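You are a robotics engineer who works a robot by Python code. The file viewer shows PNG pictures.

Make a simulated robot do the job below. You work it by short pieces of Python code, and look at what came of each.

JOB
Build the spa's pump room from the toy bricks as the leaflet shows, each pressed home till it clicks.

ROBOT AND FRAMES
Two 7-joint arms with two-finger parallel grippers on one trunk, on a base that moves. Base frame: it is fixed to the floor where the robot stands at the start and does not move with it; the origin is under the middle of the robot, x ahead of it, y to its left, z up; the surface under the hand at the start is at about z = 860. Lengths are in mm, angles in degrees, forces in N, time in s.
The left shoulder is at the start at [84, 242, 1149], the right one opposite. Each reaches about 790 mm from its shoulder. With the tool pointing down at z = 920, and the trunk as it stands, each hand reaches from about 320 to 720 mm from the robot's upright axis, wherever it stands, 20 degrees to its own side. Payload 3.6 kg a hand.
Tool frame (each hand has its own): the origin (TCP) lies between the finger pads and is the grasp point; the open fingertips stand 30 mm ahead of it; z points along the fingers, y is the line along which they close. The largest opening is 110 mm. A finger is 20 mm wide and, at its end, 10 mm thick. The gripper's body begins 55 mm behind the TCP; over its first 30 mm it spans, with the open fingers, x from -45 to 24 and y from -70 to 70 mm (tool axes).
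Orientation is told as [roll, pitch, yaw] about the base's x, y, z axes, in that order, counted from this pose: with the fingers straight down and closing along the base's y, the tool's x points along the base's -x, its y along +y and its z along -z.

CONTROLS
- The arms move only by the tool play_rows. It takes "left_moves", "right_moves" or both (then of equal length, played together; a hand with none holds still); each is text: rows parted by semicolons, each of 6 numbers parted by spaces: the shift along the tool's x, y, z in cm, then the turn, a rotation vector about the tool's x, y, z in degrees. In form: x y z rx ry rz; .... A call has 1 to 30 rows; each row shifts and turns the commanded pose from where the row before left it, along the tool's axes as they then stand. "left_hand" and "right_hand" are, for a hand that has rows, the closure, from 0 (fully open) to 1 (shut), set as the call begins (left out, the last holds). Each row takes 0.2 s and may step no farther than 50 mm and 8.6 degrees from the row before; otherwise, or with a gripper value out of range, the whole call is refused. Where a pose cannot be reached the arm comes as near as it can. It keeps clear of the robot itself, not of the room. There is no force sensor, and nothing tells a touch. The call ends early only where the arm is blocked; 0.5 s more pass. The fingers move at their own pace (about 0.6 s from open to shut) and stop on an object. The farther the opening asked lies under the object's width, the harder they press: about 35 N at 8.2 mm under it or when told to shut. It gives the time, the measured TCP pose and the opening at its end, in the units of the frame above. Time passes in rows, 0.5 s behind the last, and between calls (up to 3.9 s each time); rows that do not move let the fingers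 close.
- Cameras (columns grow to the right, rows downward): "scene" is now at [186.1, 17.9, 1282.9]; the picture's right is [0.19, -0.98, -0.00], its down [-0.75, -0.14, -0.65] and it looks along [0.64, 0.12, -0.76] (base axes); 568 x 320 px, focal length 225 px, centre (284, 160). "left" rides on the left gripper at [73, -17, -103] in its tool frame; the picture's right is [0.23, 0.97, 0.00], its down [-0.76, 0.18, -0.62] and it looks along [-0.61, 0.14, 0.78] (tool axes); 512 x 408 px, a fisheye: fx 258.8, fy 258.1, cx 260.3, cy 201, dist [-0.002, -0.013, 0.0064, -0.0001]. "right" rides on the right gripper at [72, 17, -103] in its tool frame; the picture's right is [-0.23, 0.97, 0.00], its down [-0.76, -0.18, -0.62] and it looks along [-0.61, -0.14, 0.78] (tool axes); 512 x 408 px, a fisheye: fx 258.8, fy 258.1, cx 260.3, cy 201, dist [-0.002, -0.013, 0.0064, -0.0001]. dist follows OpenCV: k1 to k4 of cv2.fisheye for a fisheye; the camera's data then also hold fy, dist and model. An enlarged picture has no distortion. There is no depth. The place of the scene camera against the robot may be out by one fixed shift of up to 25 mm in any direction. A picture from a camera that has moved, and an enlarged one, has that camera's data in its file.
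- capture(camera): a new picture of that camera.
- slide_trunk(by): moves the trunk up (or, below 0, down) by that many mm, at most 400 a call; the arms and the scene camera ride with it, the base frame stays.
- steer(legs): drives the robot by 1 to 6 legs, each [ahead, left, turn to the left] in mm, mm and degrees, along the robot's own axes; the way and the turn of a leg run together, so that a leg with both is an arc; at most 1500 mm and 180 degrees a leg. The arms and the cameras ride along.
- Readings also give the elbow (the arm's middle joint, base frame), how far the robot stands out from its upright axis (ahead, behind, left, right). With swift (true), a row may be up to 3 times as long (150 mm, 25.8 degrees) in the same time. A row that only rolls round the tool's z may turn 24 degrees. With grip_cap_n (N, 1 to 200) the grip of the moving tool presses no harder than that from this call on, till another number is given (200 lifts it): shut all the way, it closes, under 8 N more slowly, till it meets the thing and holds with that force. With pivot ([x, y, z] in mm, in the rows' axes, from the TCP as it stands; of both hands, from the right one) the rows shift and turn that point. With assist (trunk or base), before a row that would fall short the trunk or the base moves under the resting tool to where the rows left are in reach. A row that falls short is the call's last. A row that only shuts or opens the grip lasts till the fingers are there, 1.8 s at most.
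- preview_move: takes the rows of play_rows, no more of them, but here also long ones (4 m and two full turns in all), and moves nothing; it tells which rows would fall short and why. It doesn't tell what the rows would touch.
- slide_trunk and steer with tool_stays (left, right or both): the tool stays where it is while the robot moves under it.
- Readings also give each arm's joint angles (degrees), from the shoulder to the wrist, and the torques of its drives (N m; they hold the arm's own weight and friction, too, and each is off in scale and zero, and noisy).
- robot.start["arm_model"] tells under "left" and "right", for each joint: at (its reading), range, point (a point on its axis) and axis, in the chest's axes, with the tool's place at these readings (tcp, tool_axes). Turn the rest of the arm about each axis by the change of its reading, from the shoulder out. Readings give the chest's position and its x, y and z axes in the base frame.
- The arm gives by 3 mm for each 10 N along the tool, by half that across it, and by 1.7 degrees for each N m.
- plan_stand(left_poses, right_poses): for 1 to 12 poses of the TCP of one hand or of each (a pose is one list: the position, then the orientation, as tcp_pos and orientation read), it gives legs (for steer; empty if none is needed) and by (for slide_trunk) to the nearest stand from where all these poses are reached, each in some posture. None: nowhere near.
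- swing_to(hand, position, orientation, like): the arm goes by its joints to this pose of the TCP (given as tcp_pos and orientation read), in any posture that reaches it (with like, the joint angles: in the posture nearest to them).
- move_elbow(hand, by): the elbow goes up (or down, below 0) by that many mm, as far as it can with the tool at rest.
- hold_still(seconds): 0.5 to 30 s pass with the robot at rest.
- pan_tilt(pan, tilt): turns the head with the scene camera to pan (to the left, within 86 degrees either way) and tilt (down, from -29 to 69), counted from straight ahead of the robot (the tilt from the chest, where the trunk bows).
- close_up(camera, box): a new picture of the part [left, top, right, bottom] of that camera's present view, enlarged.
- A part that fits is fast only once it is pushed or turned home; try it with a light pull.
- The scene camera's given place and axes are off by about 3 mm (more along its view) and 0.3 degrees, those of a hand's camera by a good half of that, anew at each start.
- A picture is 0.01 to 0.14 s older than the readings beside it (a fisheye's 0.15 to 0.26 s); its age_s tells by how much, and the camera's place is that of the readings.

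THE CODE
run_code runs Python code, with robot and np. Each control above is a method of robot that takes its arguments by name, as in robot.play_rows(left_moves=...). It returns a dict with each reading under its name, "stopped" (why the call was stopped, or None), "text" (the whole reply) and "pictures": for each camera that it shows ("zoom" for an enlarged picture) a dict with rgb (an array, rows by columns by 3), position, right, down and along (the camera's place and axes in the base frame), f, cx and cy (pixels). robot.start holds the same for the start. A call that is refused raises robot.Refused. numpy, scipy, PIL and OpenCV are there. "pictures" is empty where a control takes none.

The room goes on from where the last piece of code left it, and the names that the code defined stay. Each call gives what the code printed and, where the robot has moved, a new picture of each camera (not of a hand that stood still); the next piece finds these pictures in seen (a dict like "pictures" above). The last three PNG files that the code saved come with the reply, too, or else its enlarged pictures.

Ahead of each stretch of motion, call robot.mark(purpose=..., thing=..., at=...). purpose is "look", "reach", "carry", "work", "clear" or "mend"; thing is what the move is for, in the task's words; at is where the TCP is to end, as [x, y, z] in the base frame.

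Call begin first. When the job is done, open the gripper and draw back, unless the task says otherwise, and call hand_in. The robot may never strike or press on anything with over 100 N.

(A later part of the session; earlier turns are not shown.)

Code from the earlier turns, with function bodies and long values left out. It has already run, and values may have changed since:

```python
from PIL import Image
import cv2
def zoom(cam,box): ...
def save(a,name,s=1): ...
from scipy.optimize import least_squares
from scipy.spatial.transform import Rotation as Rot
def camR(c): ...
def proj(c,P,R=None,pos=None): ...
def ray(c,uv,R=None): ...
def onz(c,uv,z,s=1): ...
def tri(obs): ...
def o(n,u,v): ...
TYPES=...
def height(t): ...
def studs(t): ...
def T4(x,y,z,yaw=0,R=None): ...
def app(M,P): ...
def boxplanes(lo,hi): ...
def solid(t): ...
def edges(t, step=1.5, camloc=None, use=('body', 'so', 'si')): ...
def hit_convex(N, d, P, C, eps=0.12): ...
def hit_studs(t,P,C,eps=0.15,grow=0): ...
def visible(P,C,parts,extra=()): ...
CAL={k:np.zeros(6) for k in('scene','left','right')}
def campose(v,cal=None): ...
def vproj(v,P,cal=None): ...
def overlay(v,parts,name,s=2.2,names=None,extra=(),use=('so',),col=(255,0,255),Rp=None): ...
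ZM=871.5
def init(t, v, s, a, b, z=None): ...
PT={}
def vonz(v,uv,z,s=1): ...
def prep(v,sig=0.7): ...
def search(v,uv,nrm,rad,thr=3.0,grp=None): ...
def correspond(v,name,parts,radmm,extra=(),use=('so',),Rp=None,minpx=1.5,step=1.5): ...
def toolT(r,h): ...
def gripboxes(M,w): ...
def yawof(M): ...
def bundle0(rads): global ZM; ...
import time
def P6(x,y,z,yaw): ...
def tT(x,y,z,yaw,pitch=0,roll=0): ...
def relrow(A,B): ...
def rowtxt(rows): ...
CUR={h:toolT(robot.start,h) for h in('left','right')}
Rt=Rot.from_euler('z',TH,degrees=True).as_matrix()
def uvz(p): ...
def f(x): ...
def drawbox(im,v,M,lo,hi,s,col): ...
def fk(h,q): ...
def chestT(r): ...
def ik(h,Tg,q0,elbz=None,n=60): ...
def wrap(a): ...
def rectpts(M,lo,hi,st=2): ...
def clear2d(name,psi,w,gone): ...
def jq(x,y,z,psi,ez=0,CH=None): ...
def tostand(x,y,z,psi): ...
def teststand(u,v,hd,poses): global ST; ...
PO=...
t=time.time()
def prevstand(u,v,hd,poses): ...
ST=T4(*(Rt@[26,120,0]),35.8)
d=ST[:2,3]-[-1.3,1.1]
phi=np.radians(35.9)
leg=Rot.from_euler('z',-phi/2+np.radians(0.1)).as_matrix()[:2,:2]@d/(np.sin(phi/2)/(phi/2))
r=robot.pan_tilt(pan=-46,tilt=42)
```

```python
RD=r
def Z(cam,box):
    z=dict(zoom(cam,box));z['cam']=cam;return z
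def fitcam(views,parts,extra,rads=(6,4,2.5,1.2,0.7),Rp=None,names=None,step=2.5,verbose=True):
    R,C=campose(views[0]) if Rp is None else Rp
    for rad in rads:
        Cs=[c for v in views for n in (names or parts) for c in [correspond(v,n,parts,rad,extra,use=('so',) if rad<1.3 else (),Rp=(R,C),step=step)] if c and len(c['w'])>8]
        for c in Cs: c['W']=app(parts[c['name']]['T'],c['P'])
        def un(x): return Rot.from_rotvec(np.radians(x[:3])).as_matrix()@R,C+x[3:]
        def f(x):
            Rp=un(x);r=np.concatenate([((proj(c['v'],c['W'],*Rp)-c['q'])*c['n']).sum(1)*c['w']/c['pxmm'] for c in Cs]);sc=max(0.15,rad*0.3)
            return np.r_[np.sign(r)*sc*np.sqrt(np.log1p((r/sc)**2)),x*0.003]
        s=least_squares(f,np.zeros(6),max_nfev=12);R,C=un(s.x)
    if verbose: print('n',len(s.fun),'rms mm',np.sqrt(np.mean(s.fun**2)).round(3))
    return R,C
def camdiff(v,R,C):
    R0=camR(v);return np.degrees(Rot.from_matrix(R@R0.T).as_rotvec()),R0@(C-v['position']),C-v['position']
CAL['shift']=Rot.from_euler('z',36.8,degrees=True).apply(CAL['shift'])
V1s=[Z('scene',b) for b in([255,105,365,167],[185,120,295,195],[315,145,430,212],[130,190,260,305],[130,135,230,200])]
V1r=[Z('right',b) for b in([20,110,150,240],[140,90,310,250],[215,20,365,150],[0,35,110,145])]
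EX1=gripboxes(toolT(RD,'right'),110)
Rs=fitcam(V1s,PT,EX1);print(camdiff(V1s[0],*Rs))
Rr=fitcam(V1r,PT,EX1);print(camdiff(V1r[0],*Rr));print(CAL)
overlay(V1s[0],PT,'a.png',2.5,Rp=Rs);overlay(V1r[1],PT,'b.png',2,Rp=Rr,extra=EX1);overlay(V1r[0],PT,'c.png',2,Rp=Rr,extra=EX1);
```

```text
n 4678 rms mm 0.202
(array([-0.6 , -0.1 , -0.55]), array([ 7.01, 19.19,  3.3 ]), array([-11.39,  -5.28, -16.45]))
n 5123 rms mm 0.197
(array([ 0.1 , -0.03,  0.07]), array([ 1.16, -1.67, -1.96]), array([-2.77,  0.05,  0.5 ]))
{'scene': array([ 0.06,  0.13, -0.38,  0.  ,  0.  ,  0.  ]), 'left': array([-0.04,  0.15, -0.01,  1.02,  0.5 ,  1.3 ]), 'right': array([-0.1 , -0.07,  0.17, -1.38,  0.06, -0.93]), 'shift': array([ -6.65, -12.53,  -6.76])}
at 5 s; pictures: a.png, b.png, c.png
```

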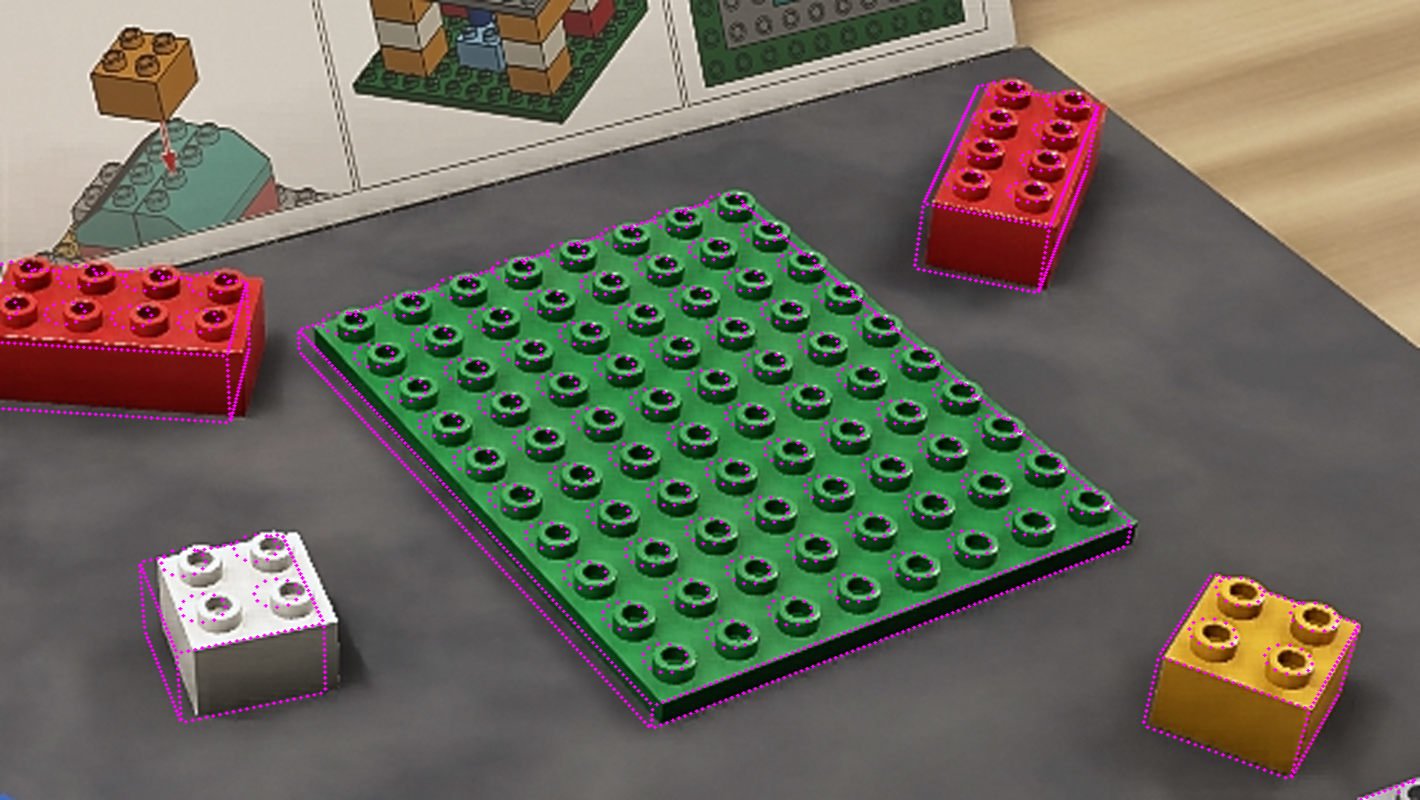

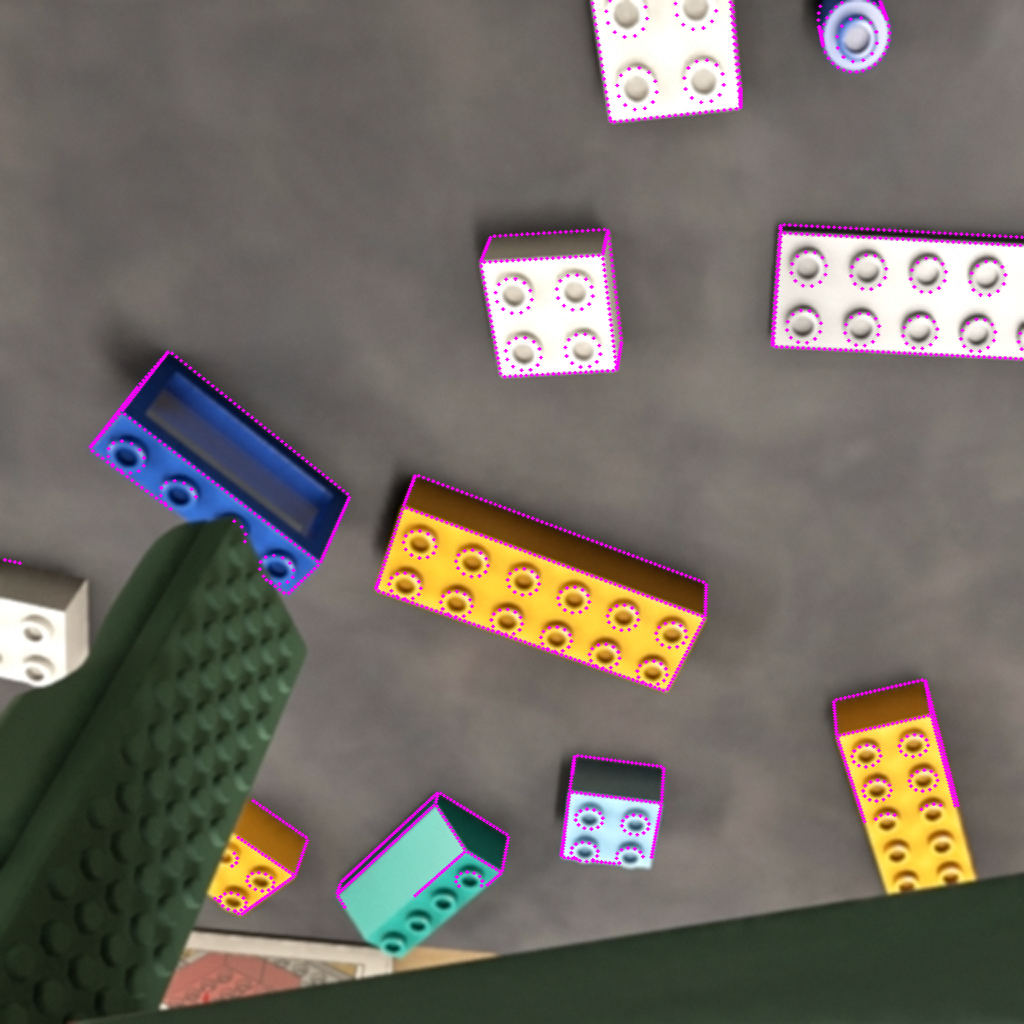

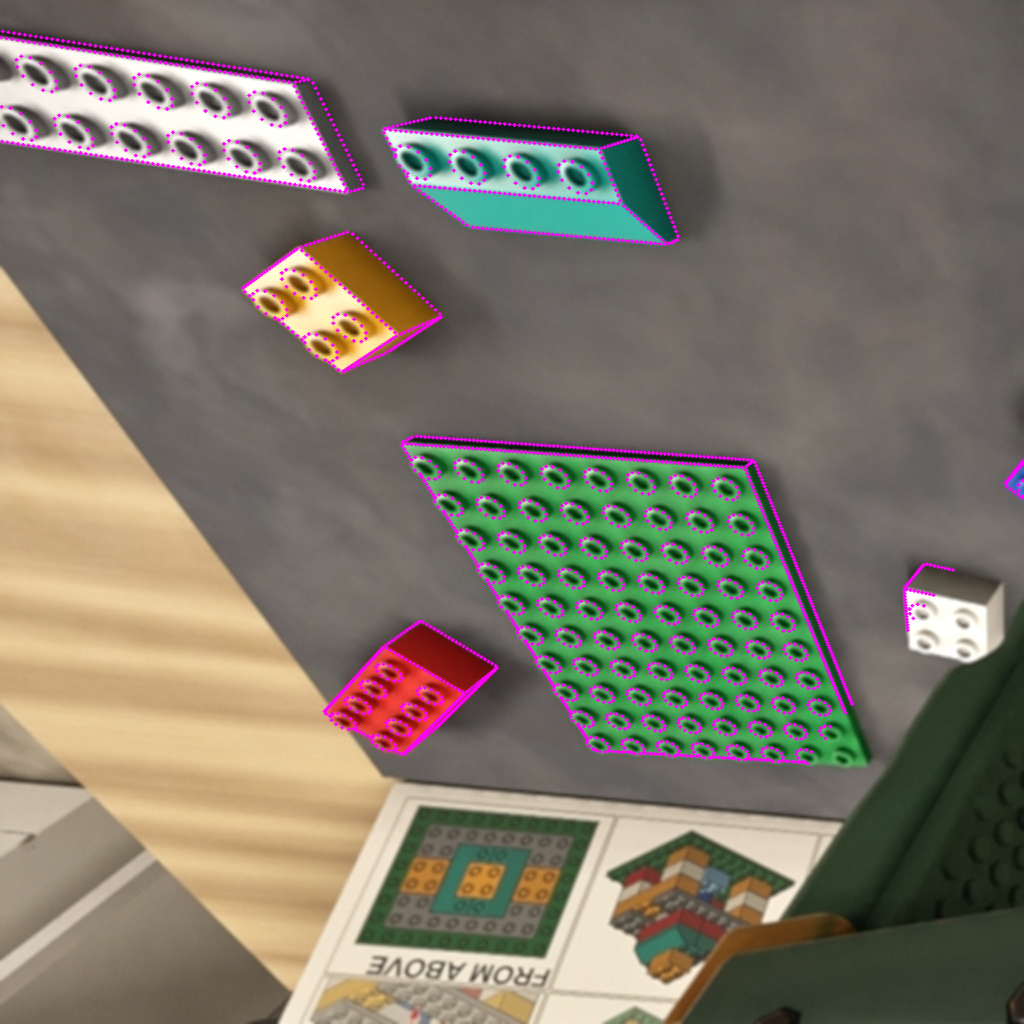

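```python
def pnp(obs,Rp):
    R,C=Rp
    def un(x): return Rot.from_rotvec(np.radians(x[:3])).as_matrix()@R,C+x[3:]
    s=least_squares(lambda x:np.r_[np.concatenate([proj(v,W,*un(x))[0]-uv for v,W,uv in obs]),x[:3]/0.4,x[3:]/10],np.zeros(6));print(s.fun.round(1));return un(s.x)
B=PT['base']['T']
ob=[(V1s[0],app(B,[-79.9,63.9,6.4]),np.array([661,706])/2.5),(V1s[0],app(B,[-79.9,-63.9,6.4]),np.array([1136,523])/2.5),(V1s[0],app(B,[79.9,63.9,6.4]),np.array([315,328])/2.5),(V1s[0],app(PT['wh_f']['T'],[-15.9,-15.9,19.2]),np.array([193,650])/2.5)]
Rs=pnp(ob,campose(V1s[0]));Rs=fitcam(V1s,PT,EX1,rads=(5,4,3,2,1.2,0.7),Rp=Rs);print(camdiff(V1s[0],*Rs))
overlay(V1s[0],PT,'a.png',2.5,Rp=Rs);overlay(V1s[3],PT,'b.png',2.5,Rp=Rs);
```

```text
[ 0.1 -0.6  0.1  0.3 -0.2 -0.3 -0.1  0.5 -0.   0.4  0.1 -0.8  0.6  0.2]
n 6800 rms mm 0.126
(array([ 0.05,  0.09, -0.36]), array([ 6.08, 13.07, -5.15]), array([-13.38,  -4.  ,  -6.25]))
at 5 s; pictures: a.png, b.png
```

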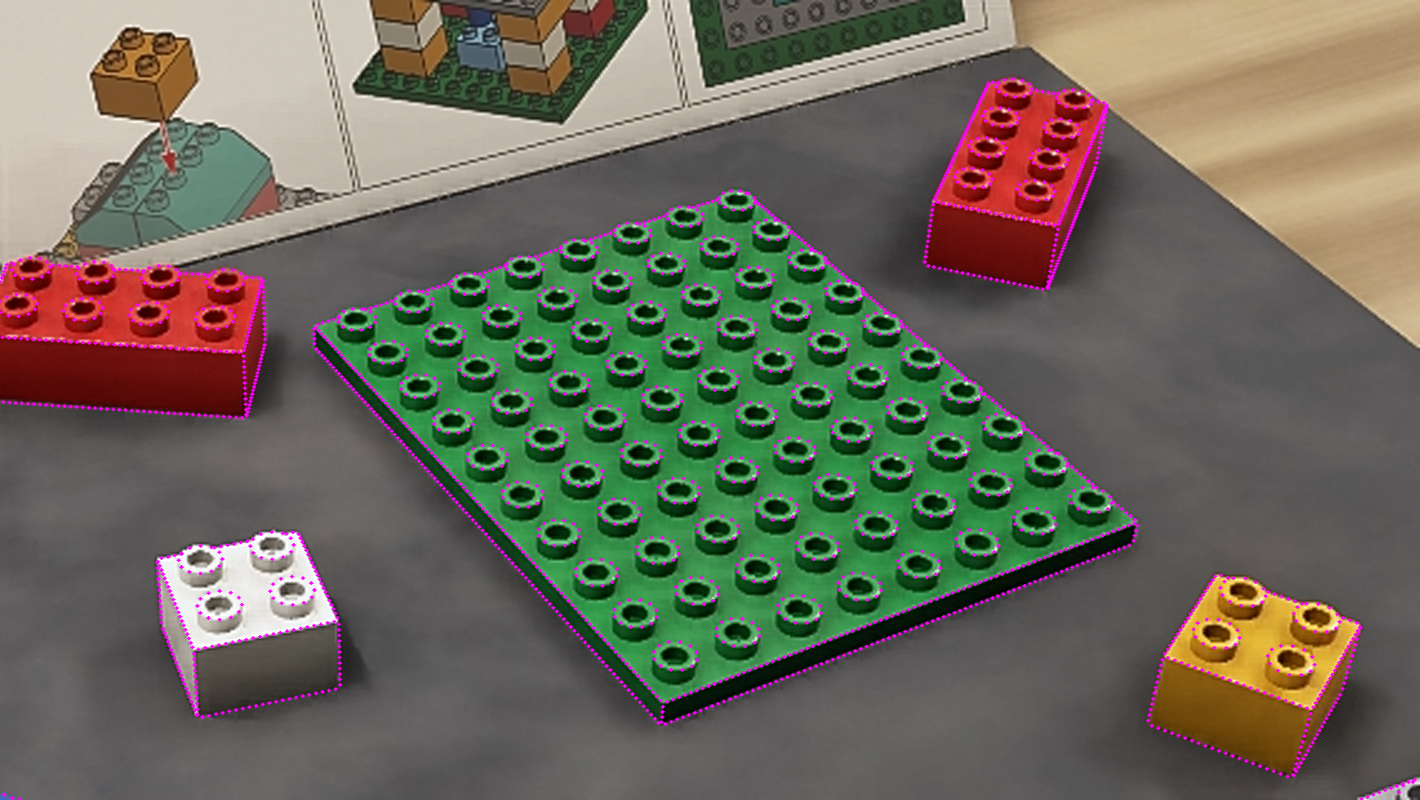

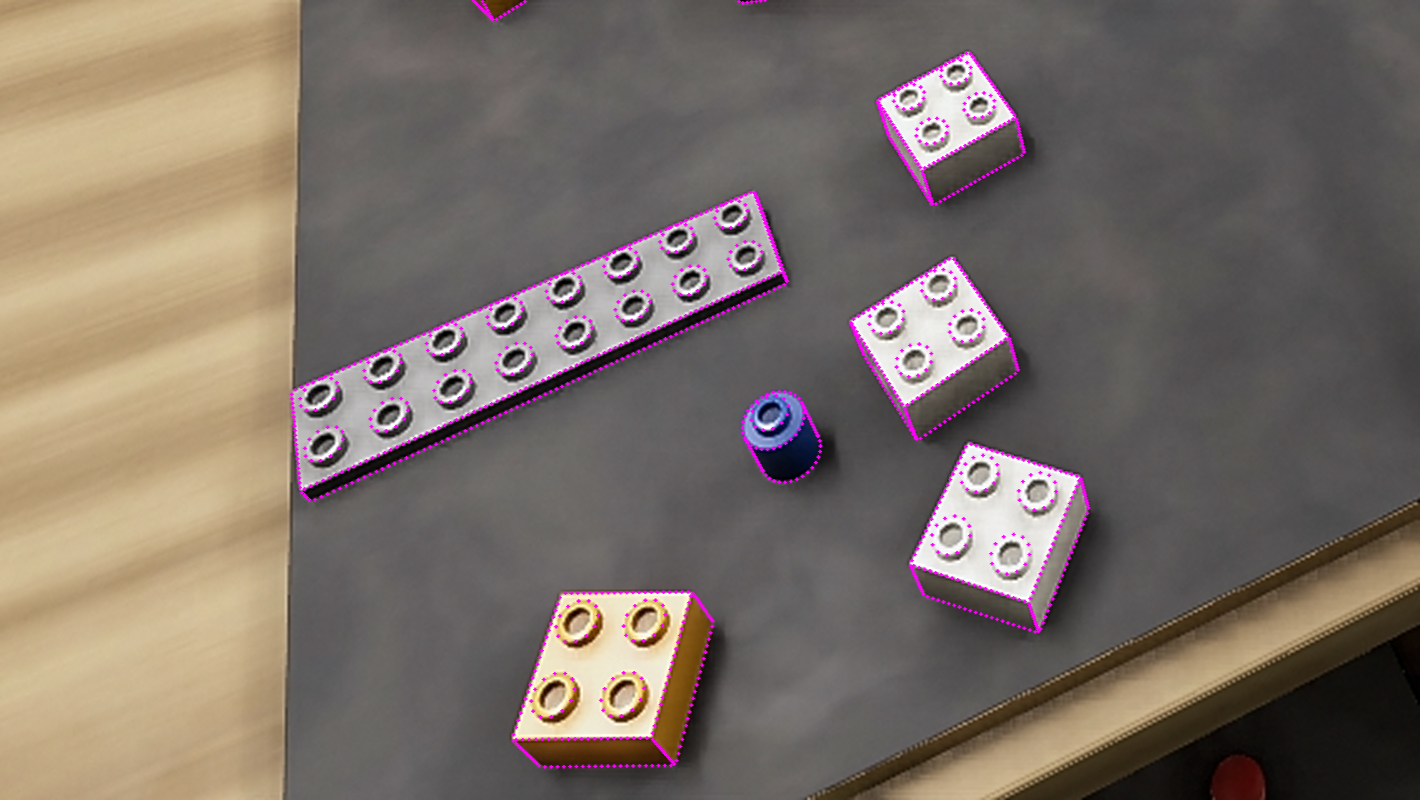

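```python
CAL['scene'][:3]=[0.05,0.09,-0.36];CAL['shift']=np.array([-13.38,-4,-6.25]);CAL['right']=np.zeros(6)
CH=chestT(RD)
x,y=PT['red_n1']['T'][:2,3]+[2,-0.5];psi=yawof(PT['red_n1']['T'])+180
q1=jq(x,y,1000,psi,CH=CH);print(q1,psi)
qa=np.array(RD['right_joint angles']);qb=np.array(q1[0],float)
for s in np.linspace(0,1,9):
    M,p,a=fk('right',qa+(qb-qa)*s);M=CH@M;print(M[:3,3].round(),M[:3,2].round(2),app(CH,p[3])[0].round())
```

```text
([101, 117, -80, 143, 139, -119, 29], 0) 74.54083323867223
[ 386.  245. 1136.] [-0.  0. -1.] [ 482.  -26. 1297.]
[ 336.  260. 1151.] [-0.46  0.29 -0.84] [ 493.  -72. 1265.]
[ 323.  279. 1215.] [-0.68  0.61 -0.4 ] [ 493. -118. 1233.]
[ 381.  284. 1281.] [-0.48  0.88  0.05] [ 481. -164. 1204.]
[ 489.  258. 1290.] [0.03 0.98 0.21] [ 458. -207. 1180.]
[ 579.  193. 1223.] [ 0.5   0.87 -0.04] [ 426. -246. 1161.]
[ 596.  101. 1117.] [ 0.62  0.6  -0.5 ] [ 385. -280. 1151.]
[ 536.    3. 1032.] [ 0.38  0.28 -0.88] [ 338. -307. 1148.]
[ 441.  -83. 1000.] [-0.  0. -1.] [ 287. -326. 1153.]
at 5 s; pictures: none, as the robot has not moved
```

```python
def fl(a): return [round(float(b),2) for b in a]
robot.mark(purpose="reach",thing="red 2x4 brick",at=fl([x,y,ZM+36.5]))
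try:
    r=robot.swing_to(hand='right',position=fl([x,y,985]),orientation=[0,0,round(psi,2)],like=[100,116,-84,142,134,-114,27]);print(r['text']);RD=r
except robot.Refused as e: print('refused',e)
```

```text
clock: 10.3
left_tcp_pos: [214.1, 588.2, 1170.3]
left_orientation: [0.0, -0.1, 36.8]
left_width: 110.0
left_joint angles: [137.3, 47.9, -100.8, 101.0, 163.0, -127.6, 99.2]
left_joint torques: [18.19, -3.91, 8.13, -3.47, 0.08, -0.1, 0.08]
left_elbow: [-59.7, 646.1, 1284.5]
right_tcp_pos: [442.9, -82.8, 984.7]
right_orientation: [0.1, 0.0, 74.3]
right_width: 109.8
right_joint angles: [93.0, 117.1, -79.6, 143.1, 130.4, -109.3, 23.9]
right_joint torques: [-0.34, 1.86, 3.89, -0.93, -0.19, -0.09, 0.1]
right_elbow: [288.8, -325.3, 1171.7]
trunk travel left (down, up): [-266.0, 497.0]
robot x, y, heading: [-10.3, 117.1, 36.7]
stands out: [511.0, 325.0, 524.0, 598.0]
chest position: [44.0, 158.4, 1155.7]
chest axes: [[0.789, 0.5886, -0.176], [-0.5979, 0.8015, 0.0001], [0.1411, 0.1052, 0.9844]]
head pan, tilt: [-45.9, 42.0]
at 10 s; pictures: scene, right
```

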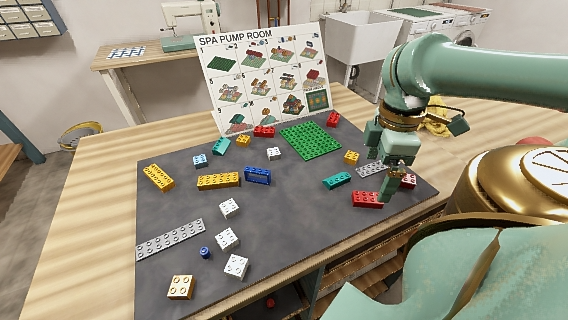

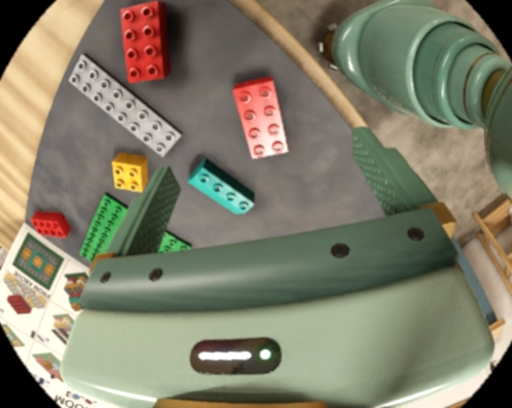

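```python
def boxfor(v0,W,margin=12,minsz=0):
    uv=vproj(v0,W);lo=uv.min(0)-margin;hi=uv.max(0)+margin;c=(lo+hi)/2;h=np.maximum((hi-lo)/2,minsz/2)
    Hh,Ww=v0['rgb'].shape[:2]
    return [float(max(0,c[0]-h[0])),float(max(0,c[1]-h[1])),float(min(Ww,c[0]+h[0])),float(min(Hh,c[1]+h[1]))]
def corners(p):
    nx,ny,_=TYPES[p['t']];h=height(p['t'])+4
    return app(p['T'],[[x,y,z] for x in(-nx*8,nx*8) for y in(-ny*8,ny*8) for z in(0,h)])
def cur(cam):
    v=dict(robot.capture(camera=cam)['pictures'][cam]);v['cam']=cam;return v
v0=cur('right');EX=gripboxes(toolT(RD,'right'),110)
V2=[Z('right',boxfor(v0,corners(PT[n]),8,86)) for n in('red_n1','teal_r','gr_r','red_n2','yel_r')]
Rr2=fitcam(V2,PT,EX,rads=(4,3,2,1.2,0.7,0.4),step=1.5);print(camdiff(V2[0],*Rr2))
overlay(V2[0],PT,'a.png',2.2,Rp=Rr2,extra=EX,use=('so','si','sb'));overlay(V2[1],PT,'b.png',2.2,Rp=Rr2,extra=EX);overlay(V2[2],PT,'c.png',2.2,Rp=Rr2,extra=EX);
```

```text
n 2362 rms mm 0.099
(array([ 0.1 , -0.47, -0.02]), array([-2.02, -0.3 , -2.21]), array([ 0.99, -2.38,  1.54]))
at 10 s; pictures: a.png, b.png, c.png
```

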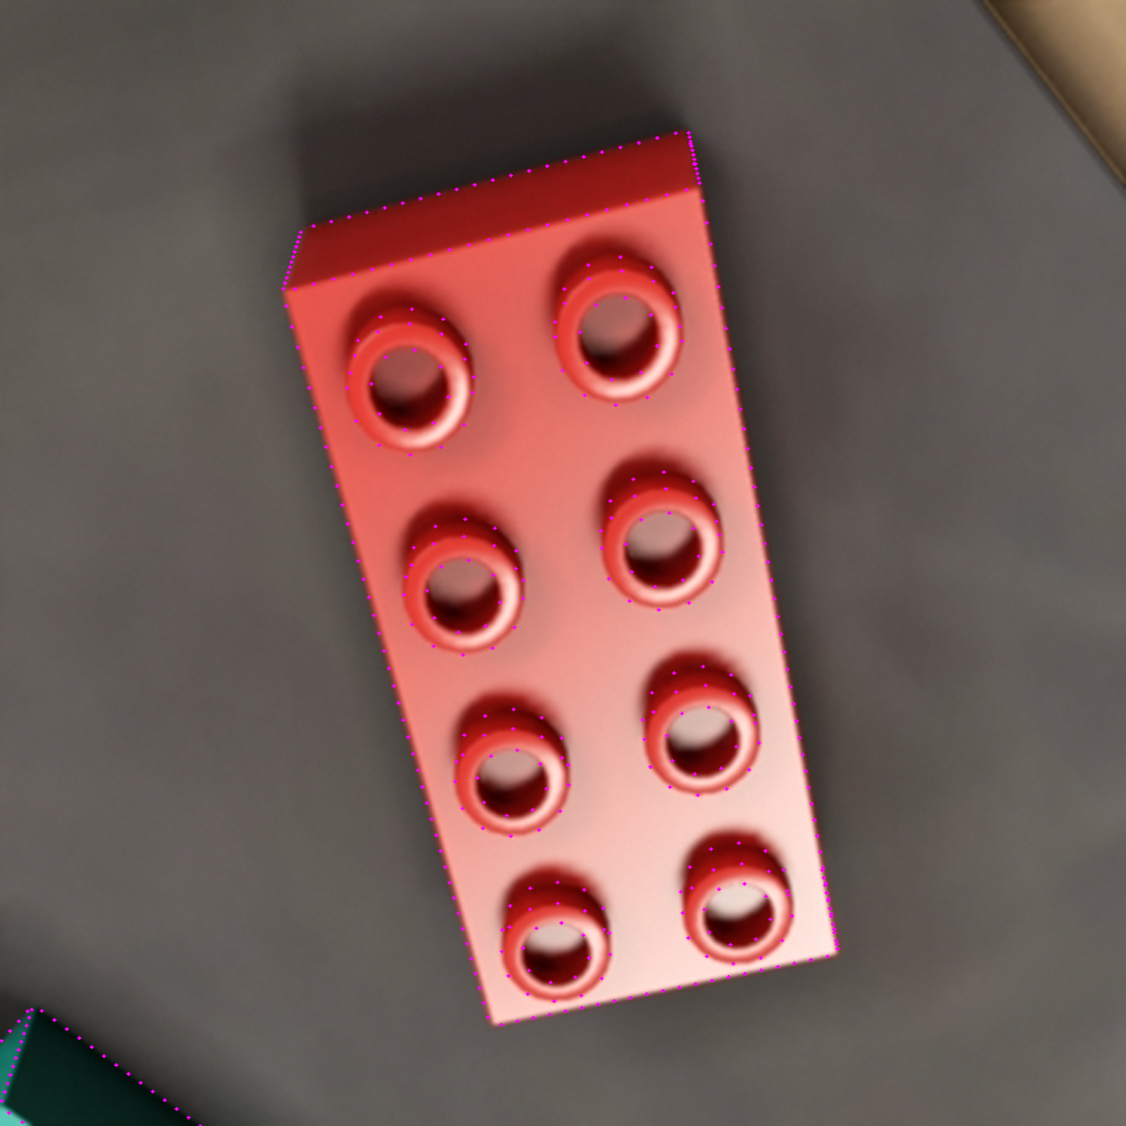

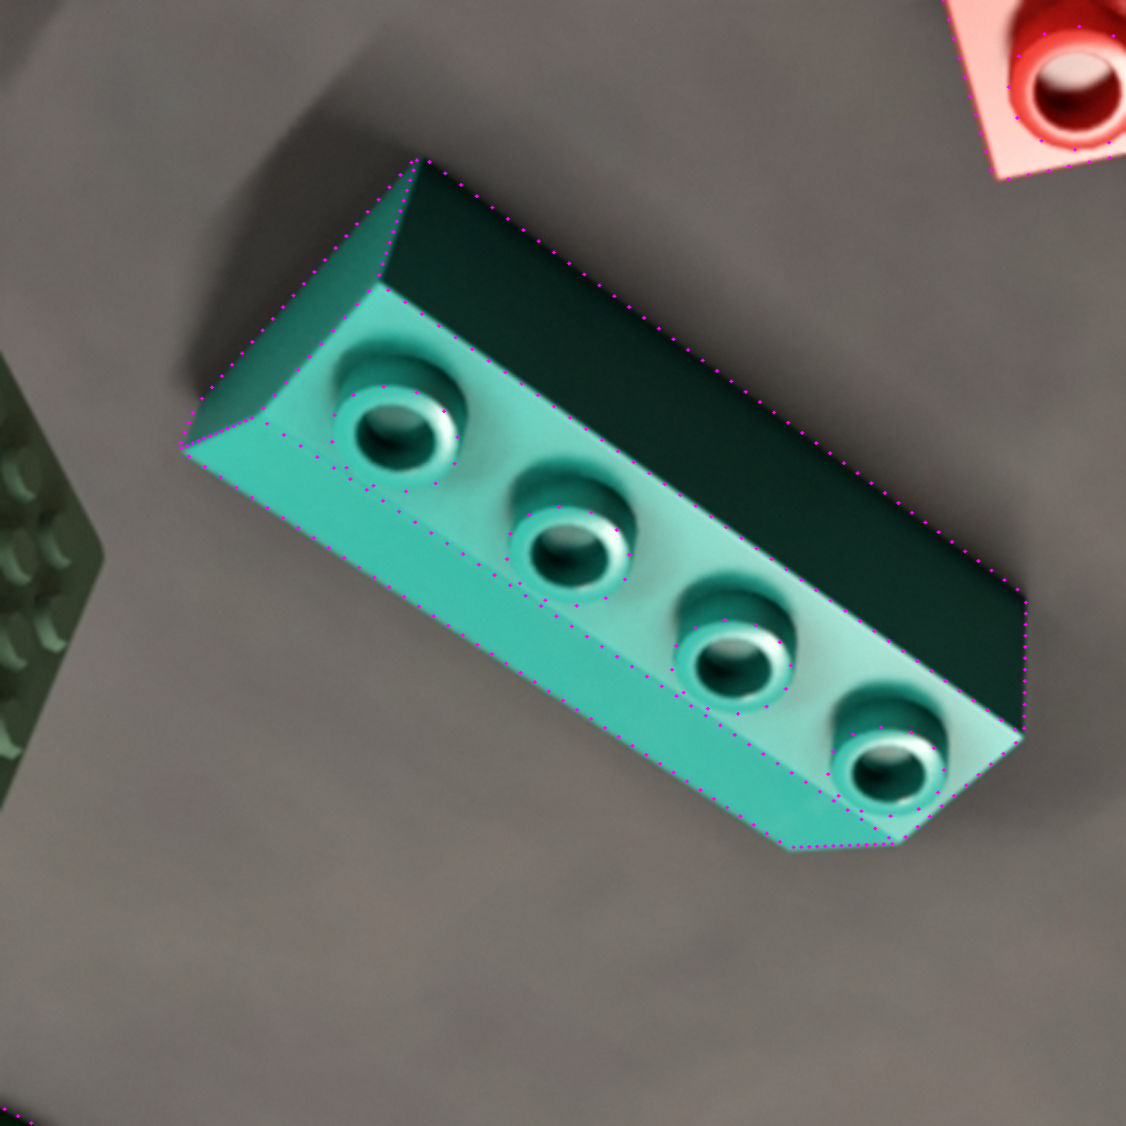

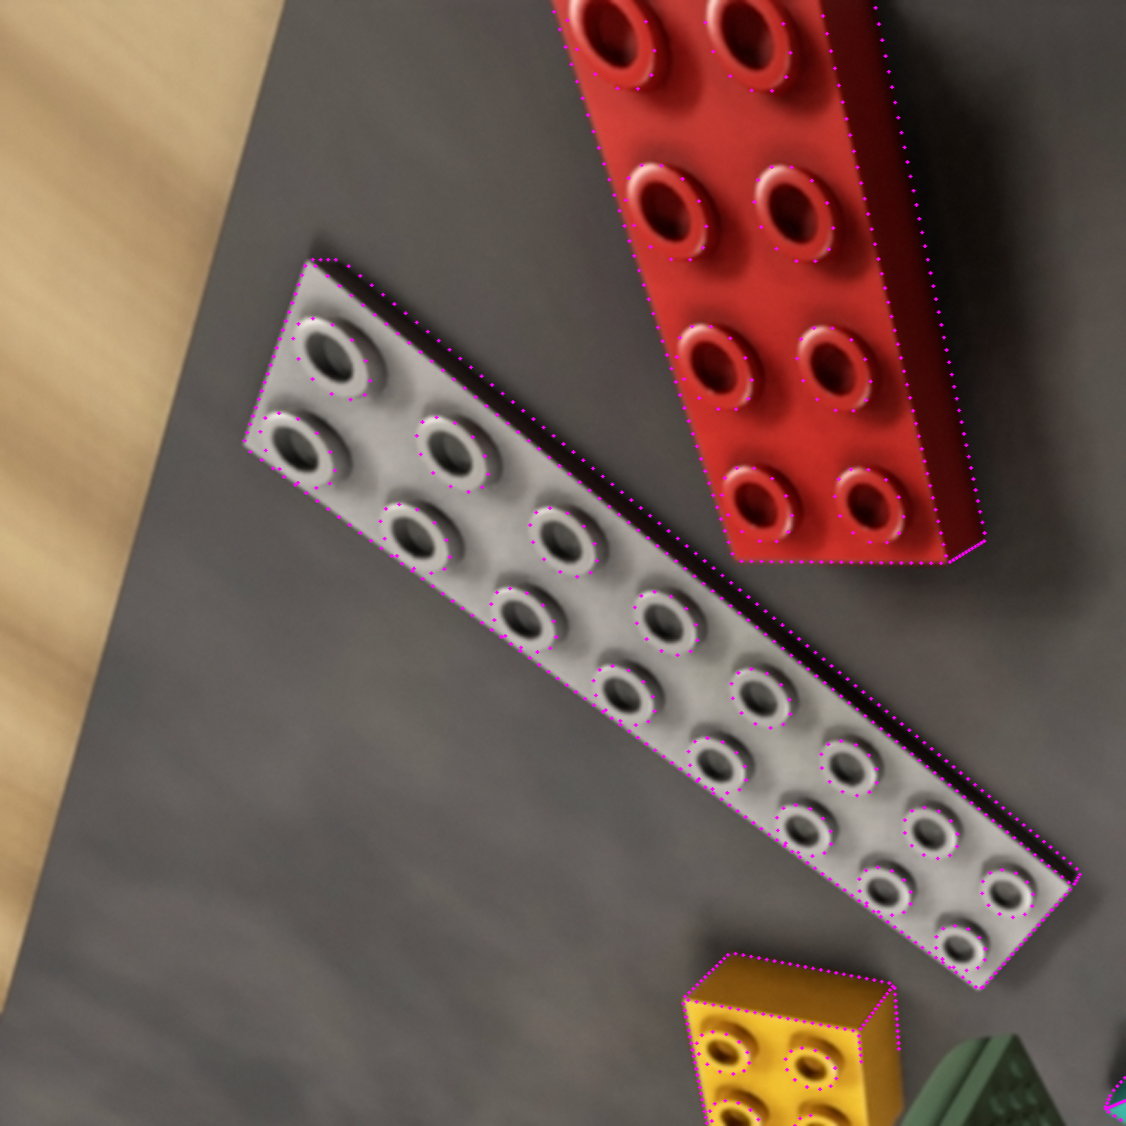

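```python
def camT(R,C): return T4(*C,R=R.T)
def p6(M):
    e=Rot.from_matrix(M[:3,:3]@np.diag([-1.,1,-1])).as_euler('xyz',degrees=True);return np.r_[M[:3,3],e]
def d6(M): return np.r_[M[:3,3],np.degrees(Rot.from_matrix(M[:3,:3]).as_rotvec())]
def m6(x): return T4(*x[:3],R=Rot.from_rotvec(np.radians(x[3:])).as_matrix())
inv=np.linalg.inv
for rr,v in((robot.start,robot.start['pictures']['right']),(RD,v0)):
    M=inv(toolT(rr,'right'))@camT(camR(v),v['position']);print(M[:3,3],M[:3,:3].T.round(4).tolist())
print(inv(tT(385.4,243.6,1135.9,36.7,0.1))@camT(camR(V1r[0]),V1r[0]['position']))
HE=inv(toolT(RD,'right'))@camT(camR(v0),v0['position'])
print('tool in map',p6(camT(*Rr2)@inv(HE)),'reading',p6(toolT(RD,'right')))
# scene camera on the fingers
s0=cur('scene');Vs=[Z('scene',b) for b in([255,105,365,167],[185,120,295,195],[340,150,436,212],[130,190,260,305])]
Rs=fitcam(Vs,PT,EX+[(toolT(RD,'right'),[-60,-75,-260],[110,75,-55])],rads=(3,2,1.2,0.7));print(camdiff(Vs[0],*Rs))
v=Z('scene',[352,150,432,208]);im=cv2.resize(v['rgb'],None,fx=2.6,fy=2.6,interpolation=cv2.INTER_CUBIC)
def drawbox2(im,v,Rp,M,lo,hi,s,col):
    C=np.array([[x,y,z] for x in(lo[0],hi[0]) for y in(lo[1],hi[1]) for z in(lo[2],hi[2])]);uv=proj(v,app(M,C),*Rp)*s
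    for i in range(8):
        for b in(1,2,4):
            if not i&b: cv2.line(im,tuple(int(a) for a in uv[i]),tuple(int(a) for a in uv[i|b]),col,1,cv2.LINE_AA)
M=camT(*Rr2)@inv(HE)
for lo,hi in(([-10,55,5],[10,65,30]),([-10,-65,5],[10,-55,30])): drawbox2(im,v,Rs,M,lo,hi,2.6,(255,0,255))
Image.fromarray(im).save('a.png')
for nm,b in(('b.png',[115,150,205,240]),('c.png',[325,110,415,200])):
    v=Z('right',b);im=cv2.resize(v['rgb'],None,fx=2,fy=2,interpolation=cv2.INTER_CUBIC)
    for lo,hi in(([-10,55,5],[10,65,30]),([-10,-65,5],[10,-55,30])): drawbox2(im,v,Rr2,M,lo,hi,2,(255,0,255))
    Image.fromarray(im).save(nm)
```

```text
[  72.8   16.7 -105. ] [[-0.2269, 0.9739, -0.0009], [-0.7615, -0.178, -0.6232], [-0.6071, -0.1407, 0.782]]
[  73.7    18.1  -102.17] [[-0.2258, 0.9742, 0.0006], [-0.7619, -0.1763, -0.6232], [-0.607, -0.1412, 0.782]]
[[  -0.23   -0.76   -0.61   71.73]
 [   0.97   -0.18   -0.14   17.29]
 [  -0.     -0.62    0.78 -103.47]
 [   0.      0.      0.      1.  ]]
tool in map [443.06 -84.53 986.37   0.45  -0.18  74.58] reading [442.9 -82.8 984.7   0.1   0.   74.3]
n 5221 rms mm 0.127
(array([ 0.07,  0.08, -0.35]), array([ 5.71, 12.83, -4.83]), array([-12.94,  -3.7 ,  -6.3 ]))
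at 10 s; pictures: a.png, b.png, c.png
```

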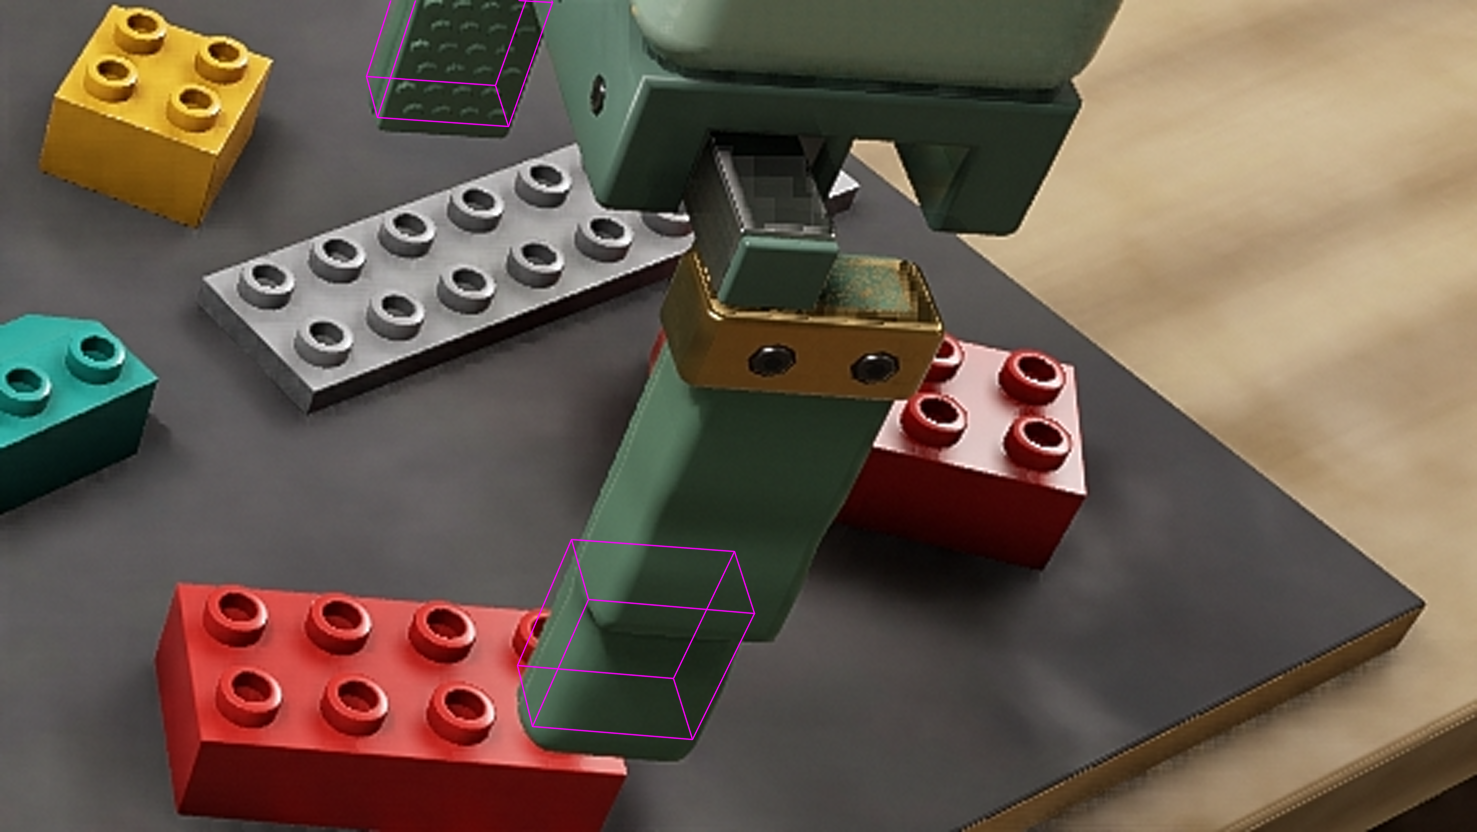

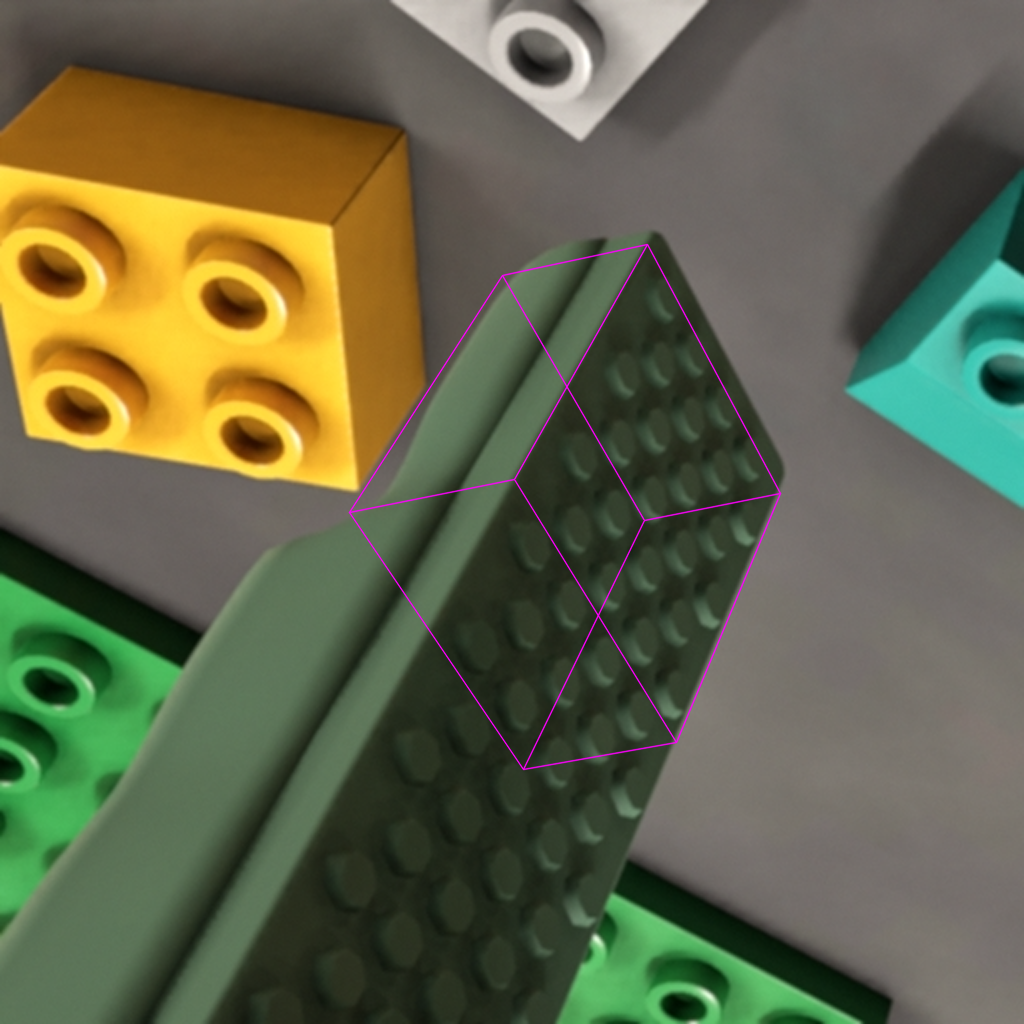

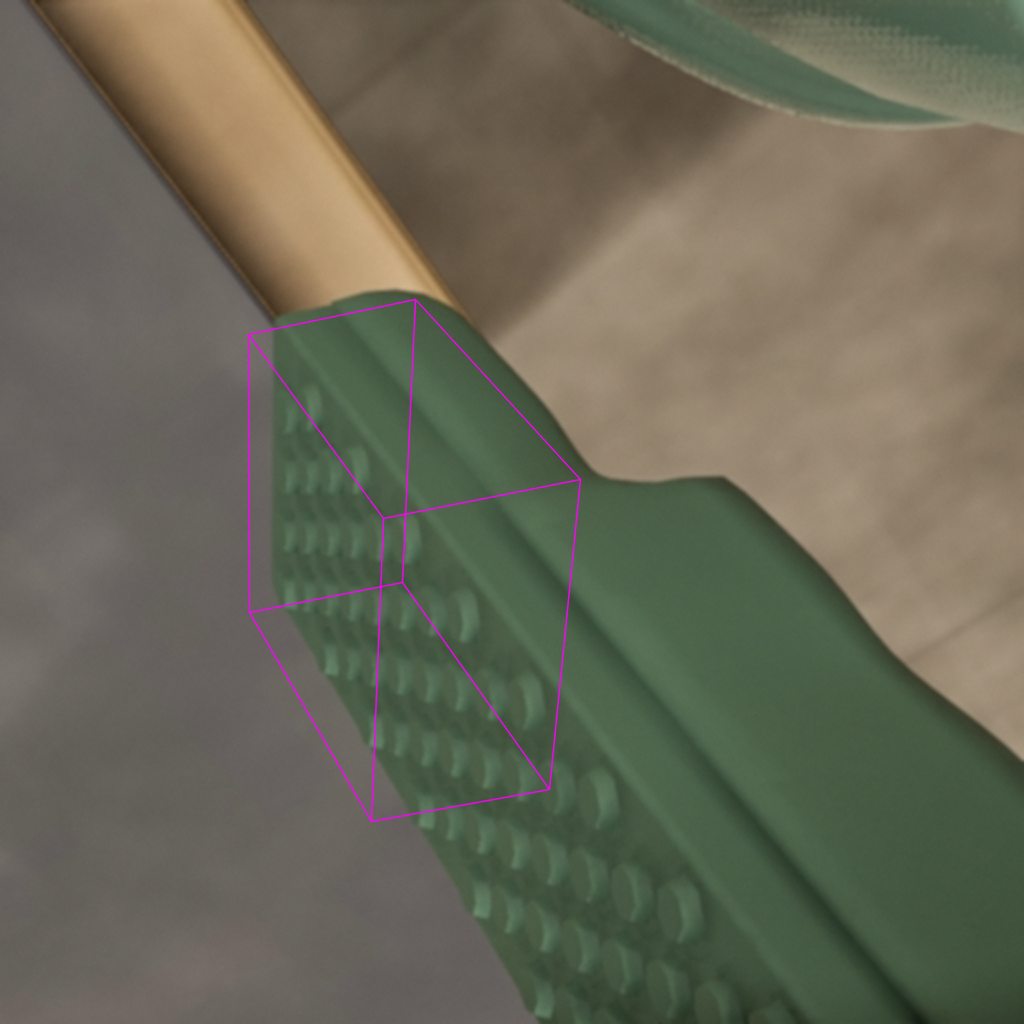

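```python
vb=Z('right',[115,150,205,240]);vc=Z('right',[325,110,415,200])
Rn=np.array([[-0.2264,0.974,0],[-0.7617,-0.1772,-0.6232],[-0.607,-0.141,0.782]]);u_,s_,vt_=np.linalg.svd(Rn);Rn=u_@vt_
ob=[(vb,[10,-54.9,30],(657,228)),(vb,[-10,-54.9,30],(788,470)),(vc,[10,54.9,30],(273,320)),(vc,[-10,54.9,30],(272,592))]
s=least_squares(lambda x:np.concatenate([proj(v,np.array(W,float),Rn,x)[0]-np.array(uv)/2 for v,W,uv in ob]),[72,17,-103]);print(s.x,s.fun)
HE=camT(Rn,s.x)
print('tool in map',p6(camT(*Rr2)@inv(HE)),'reading',p6(toolT(RD,'right')))
v=Z('scene',[352,150,432,208]);im=cv2.resize(v['rgb'],None,fx=2.6,fy=2.6,interpolation=cv2.INTER_CUBIC)
M=camT(*Rr2)@inv(HE)
for lo,hi in(([-10,55,5],[10,65,30]),([-10,-65,5],[10,-55,30])): drawbox2(im,v,Rs,M,lo,hi,2.6,(255,0,255))
Image.fromarray(im).save('a.png')
```

```text
[  72.37   16.69 -101.73] [ 0.2  -0.7   1.44  4.31 -0.77 -4.23 -0.8   1.08]
tool in map [441.36 -85.44 986.82   0.41  -0.17  74.61] reading [442.9 -82.8 984.7   0.1   0.   74.3]
at 10 s; pictures: a.png
```

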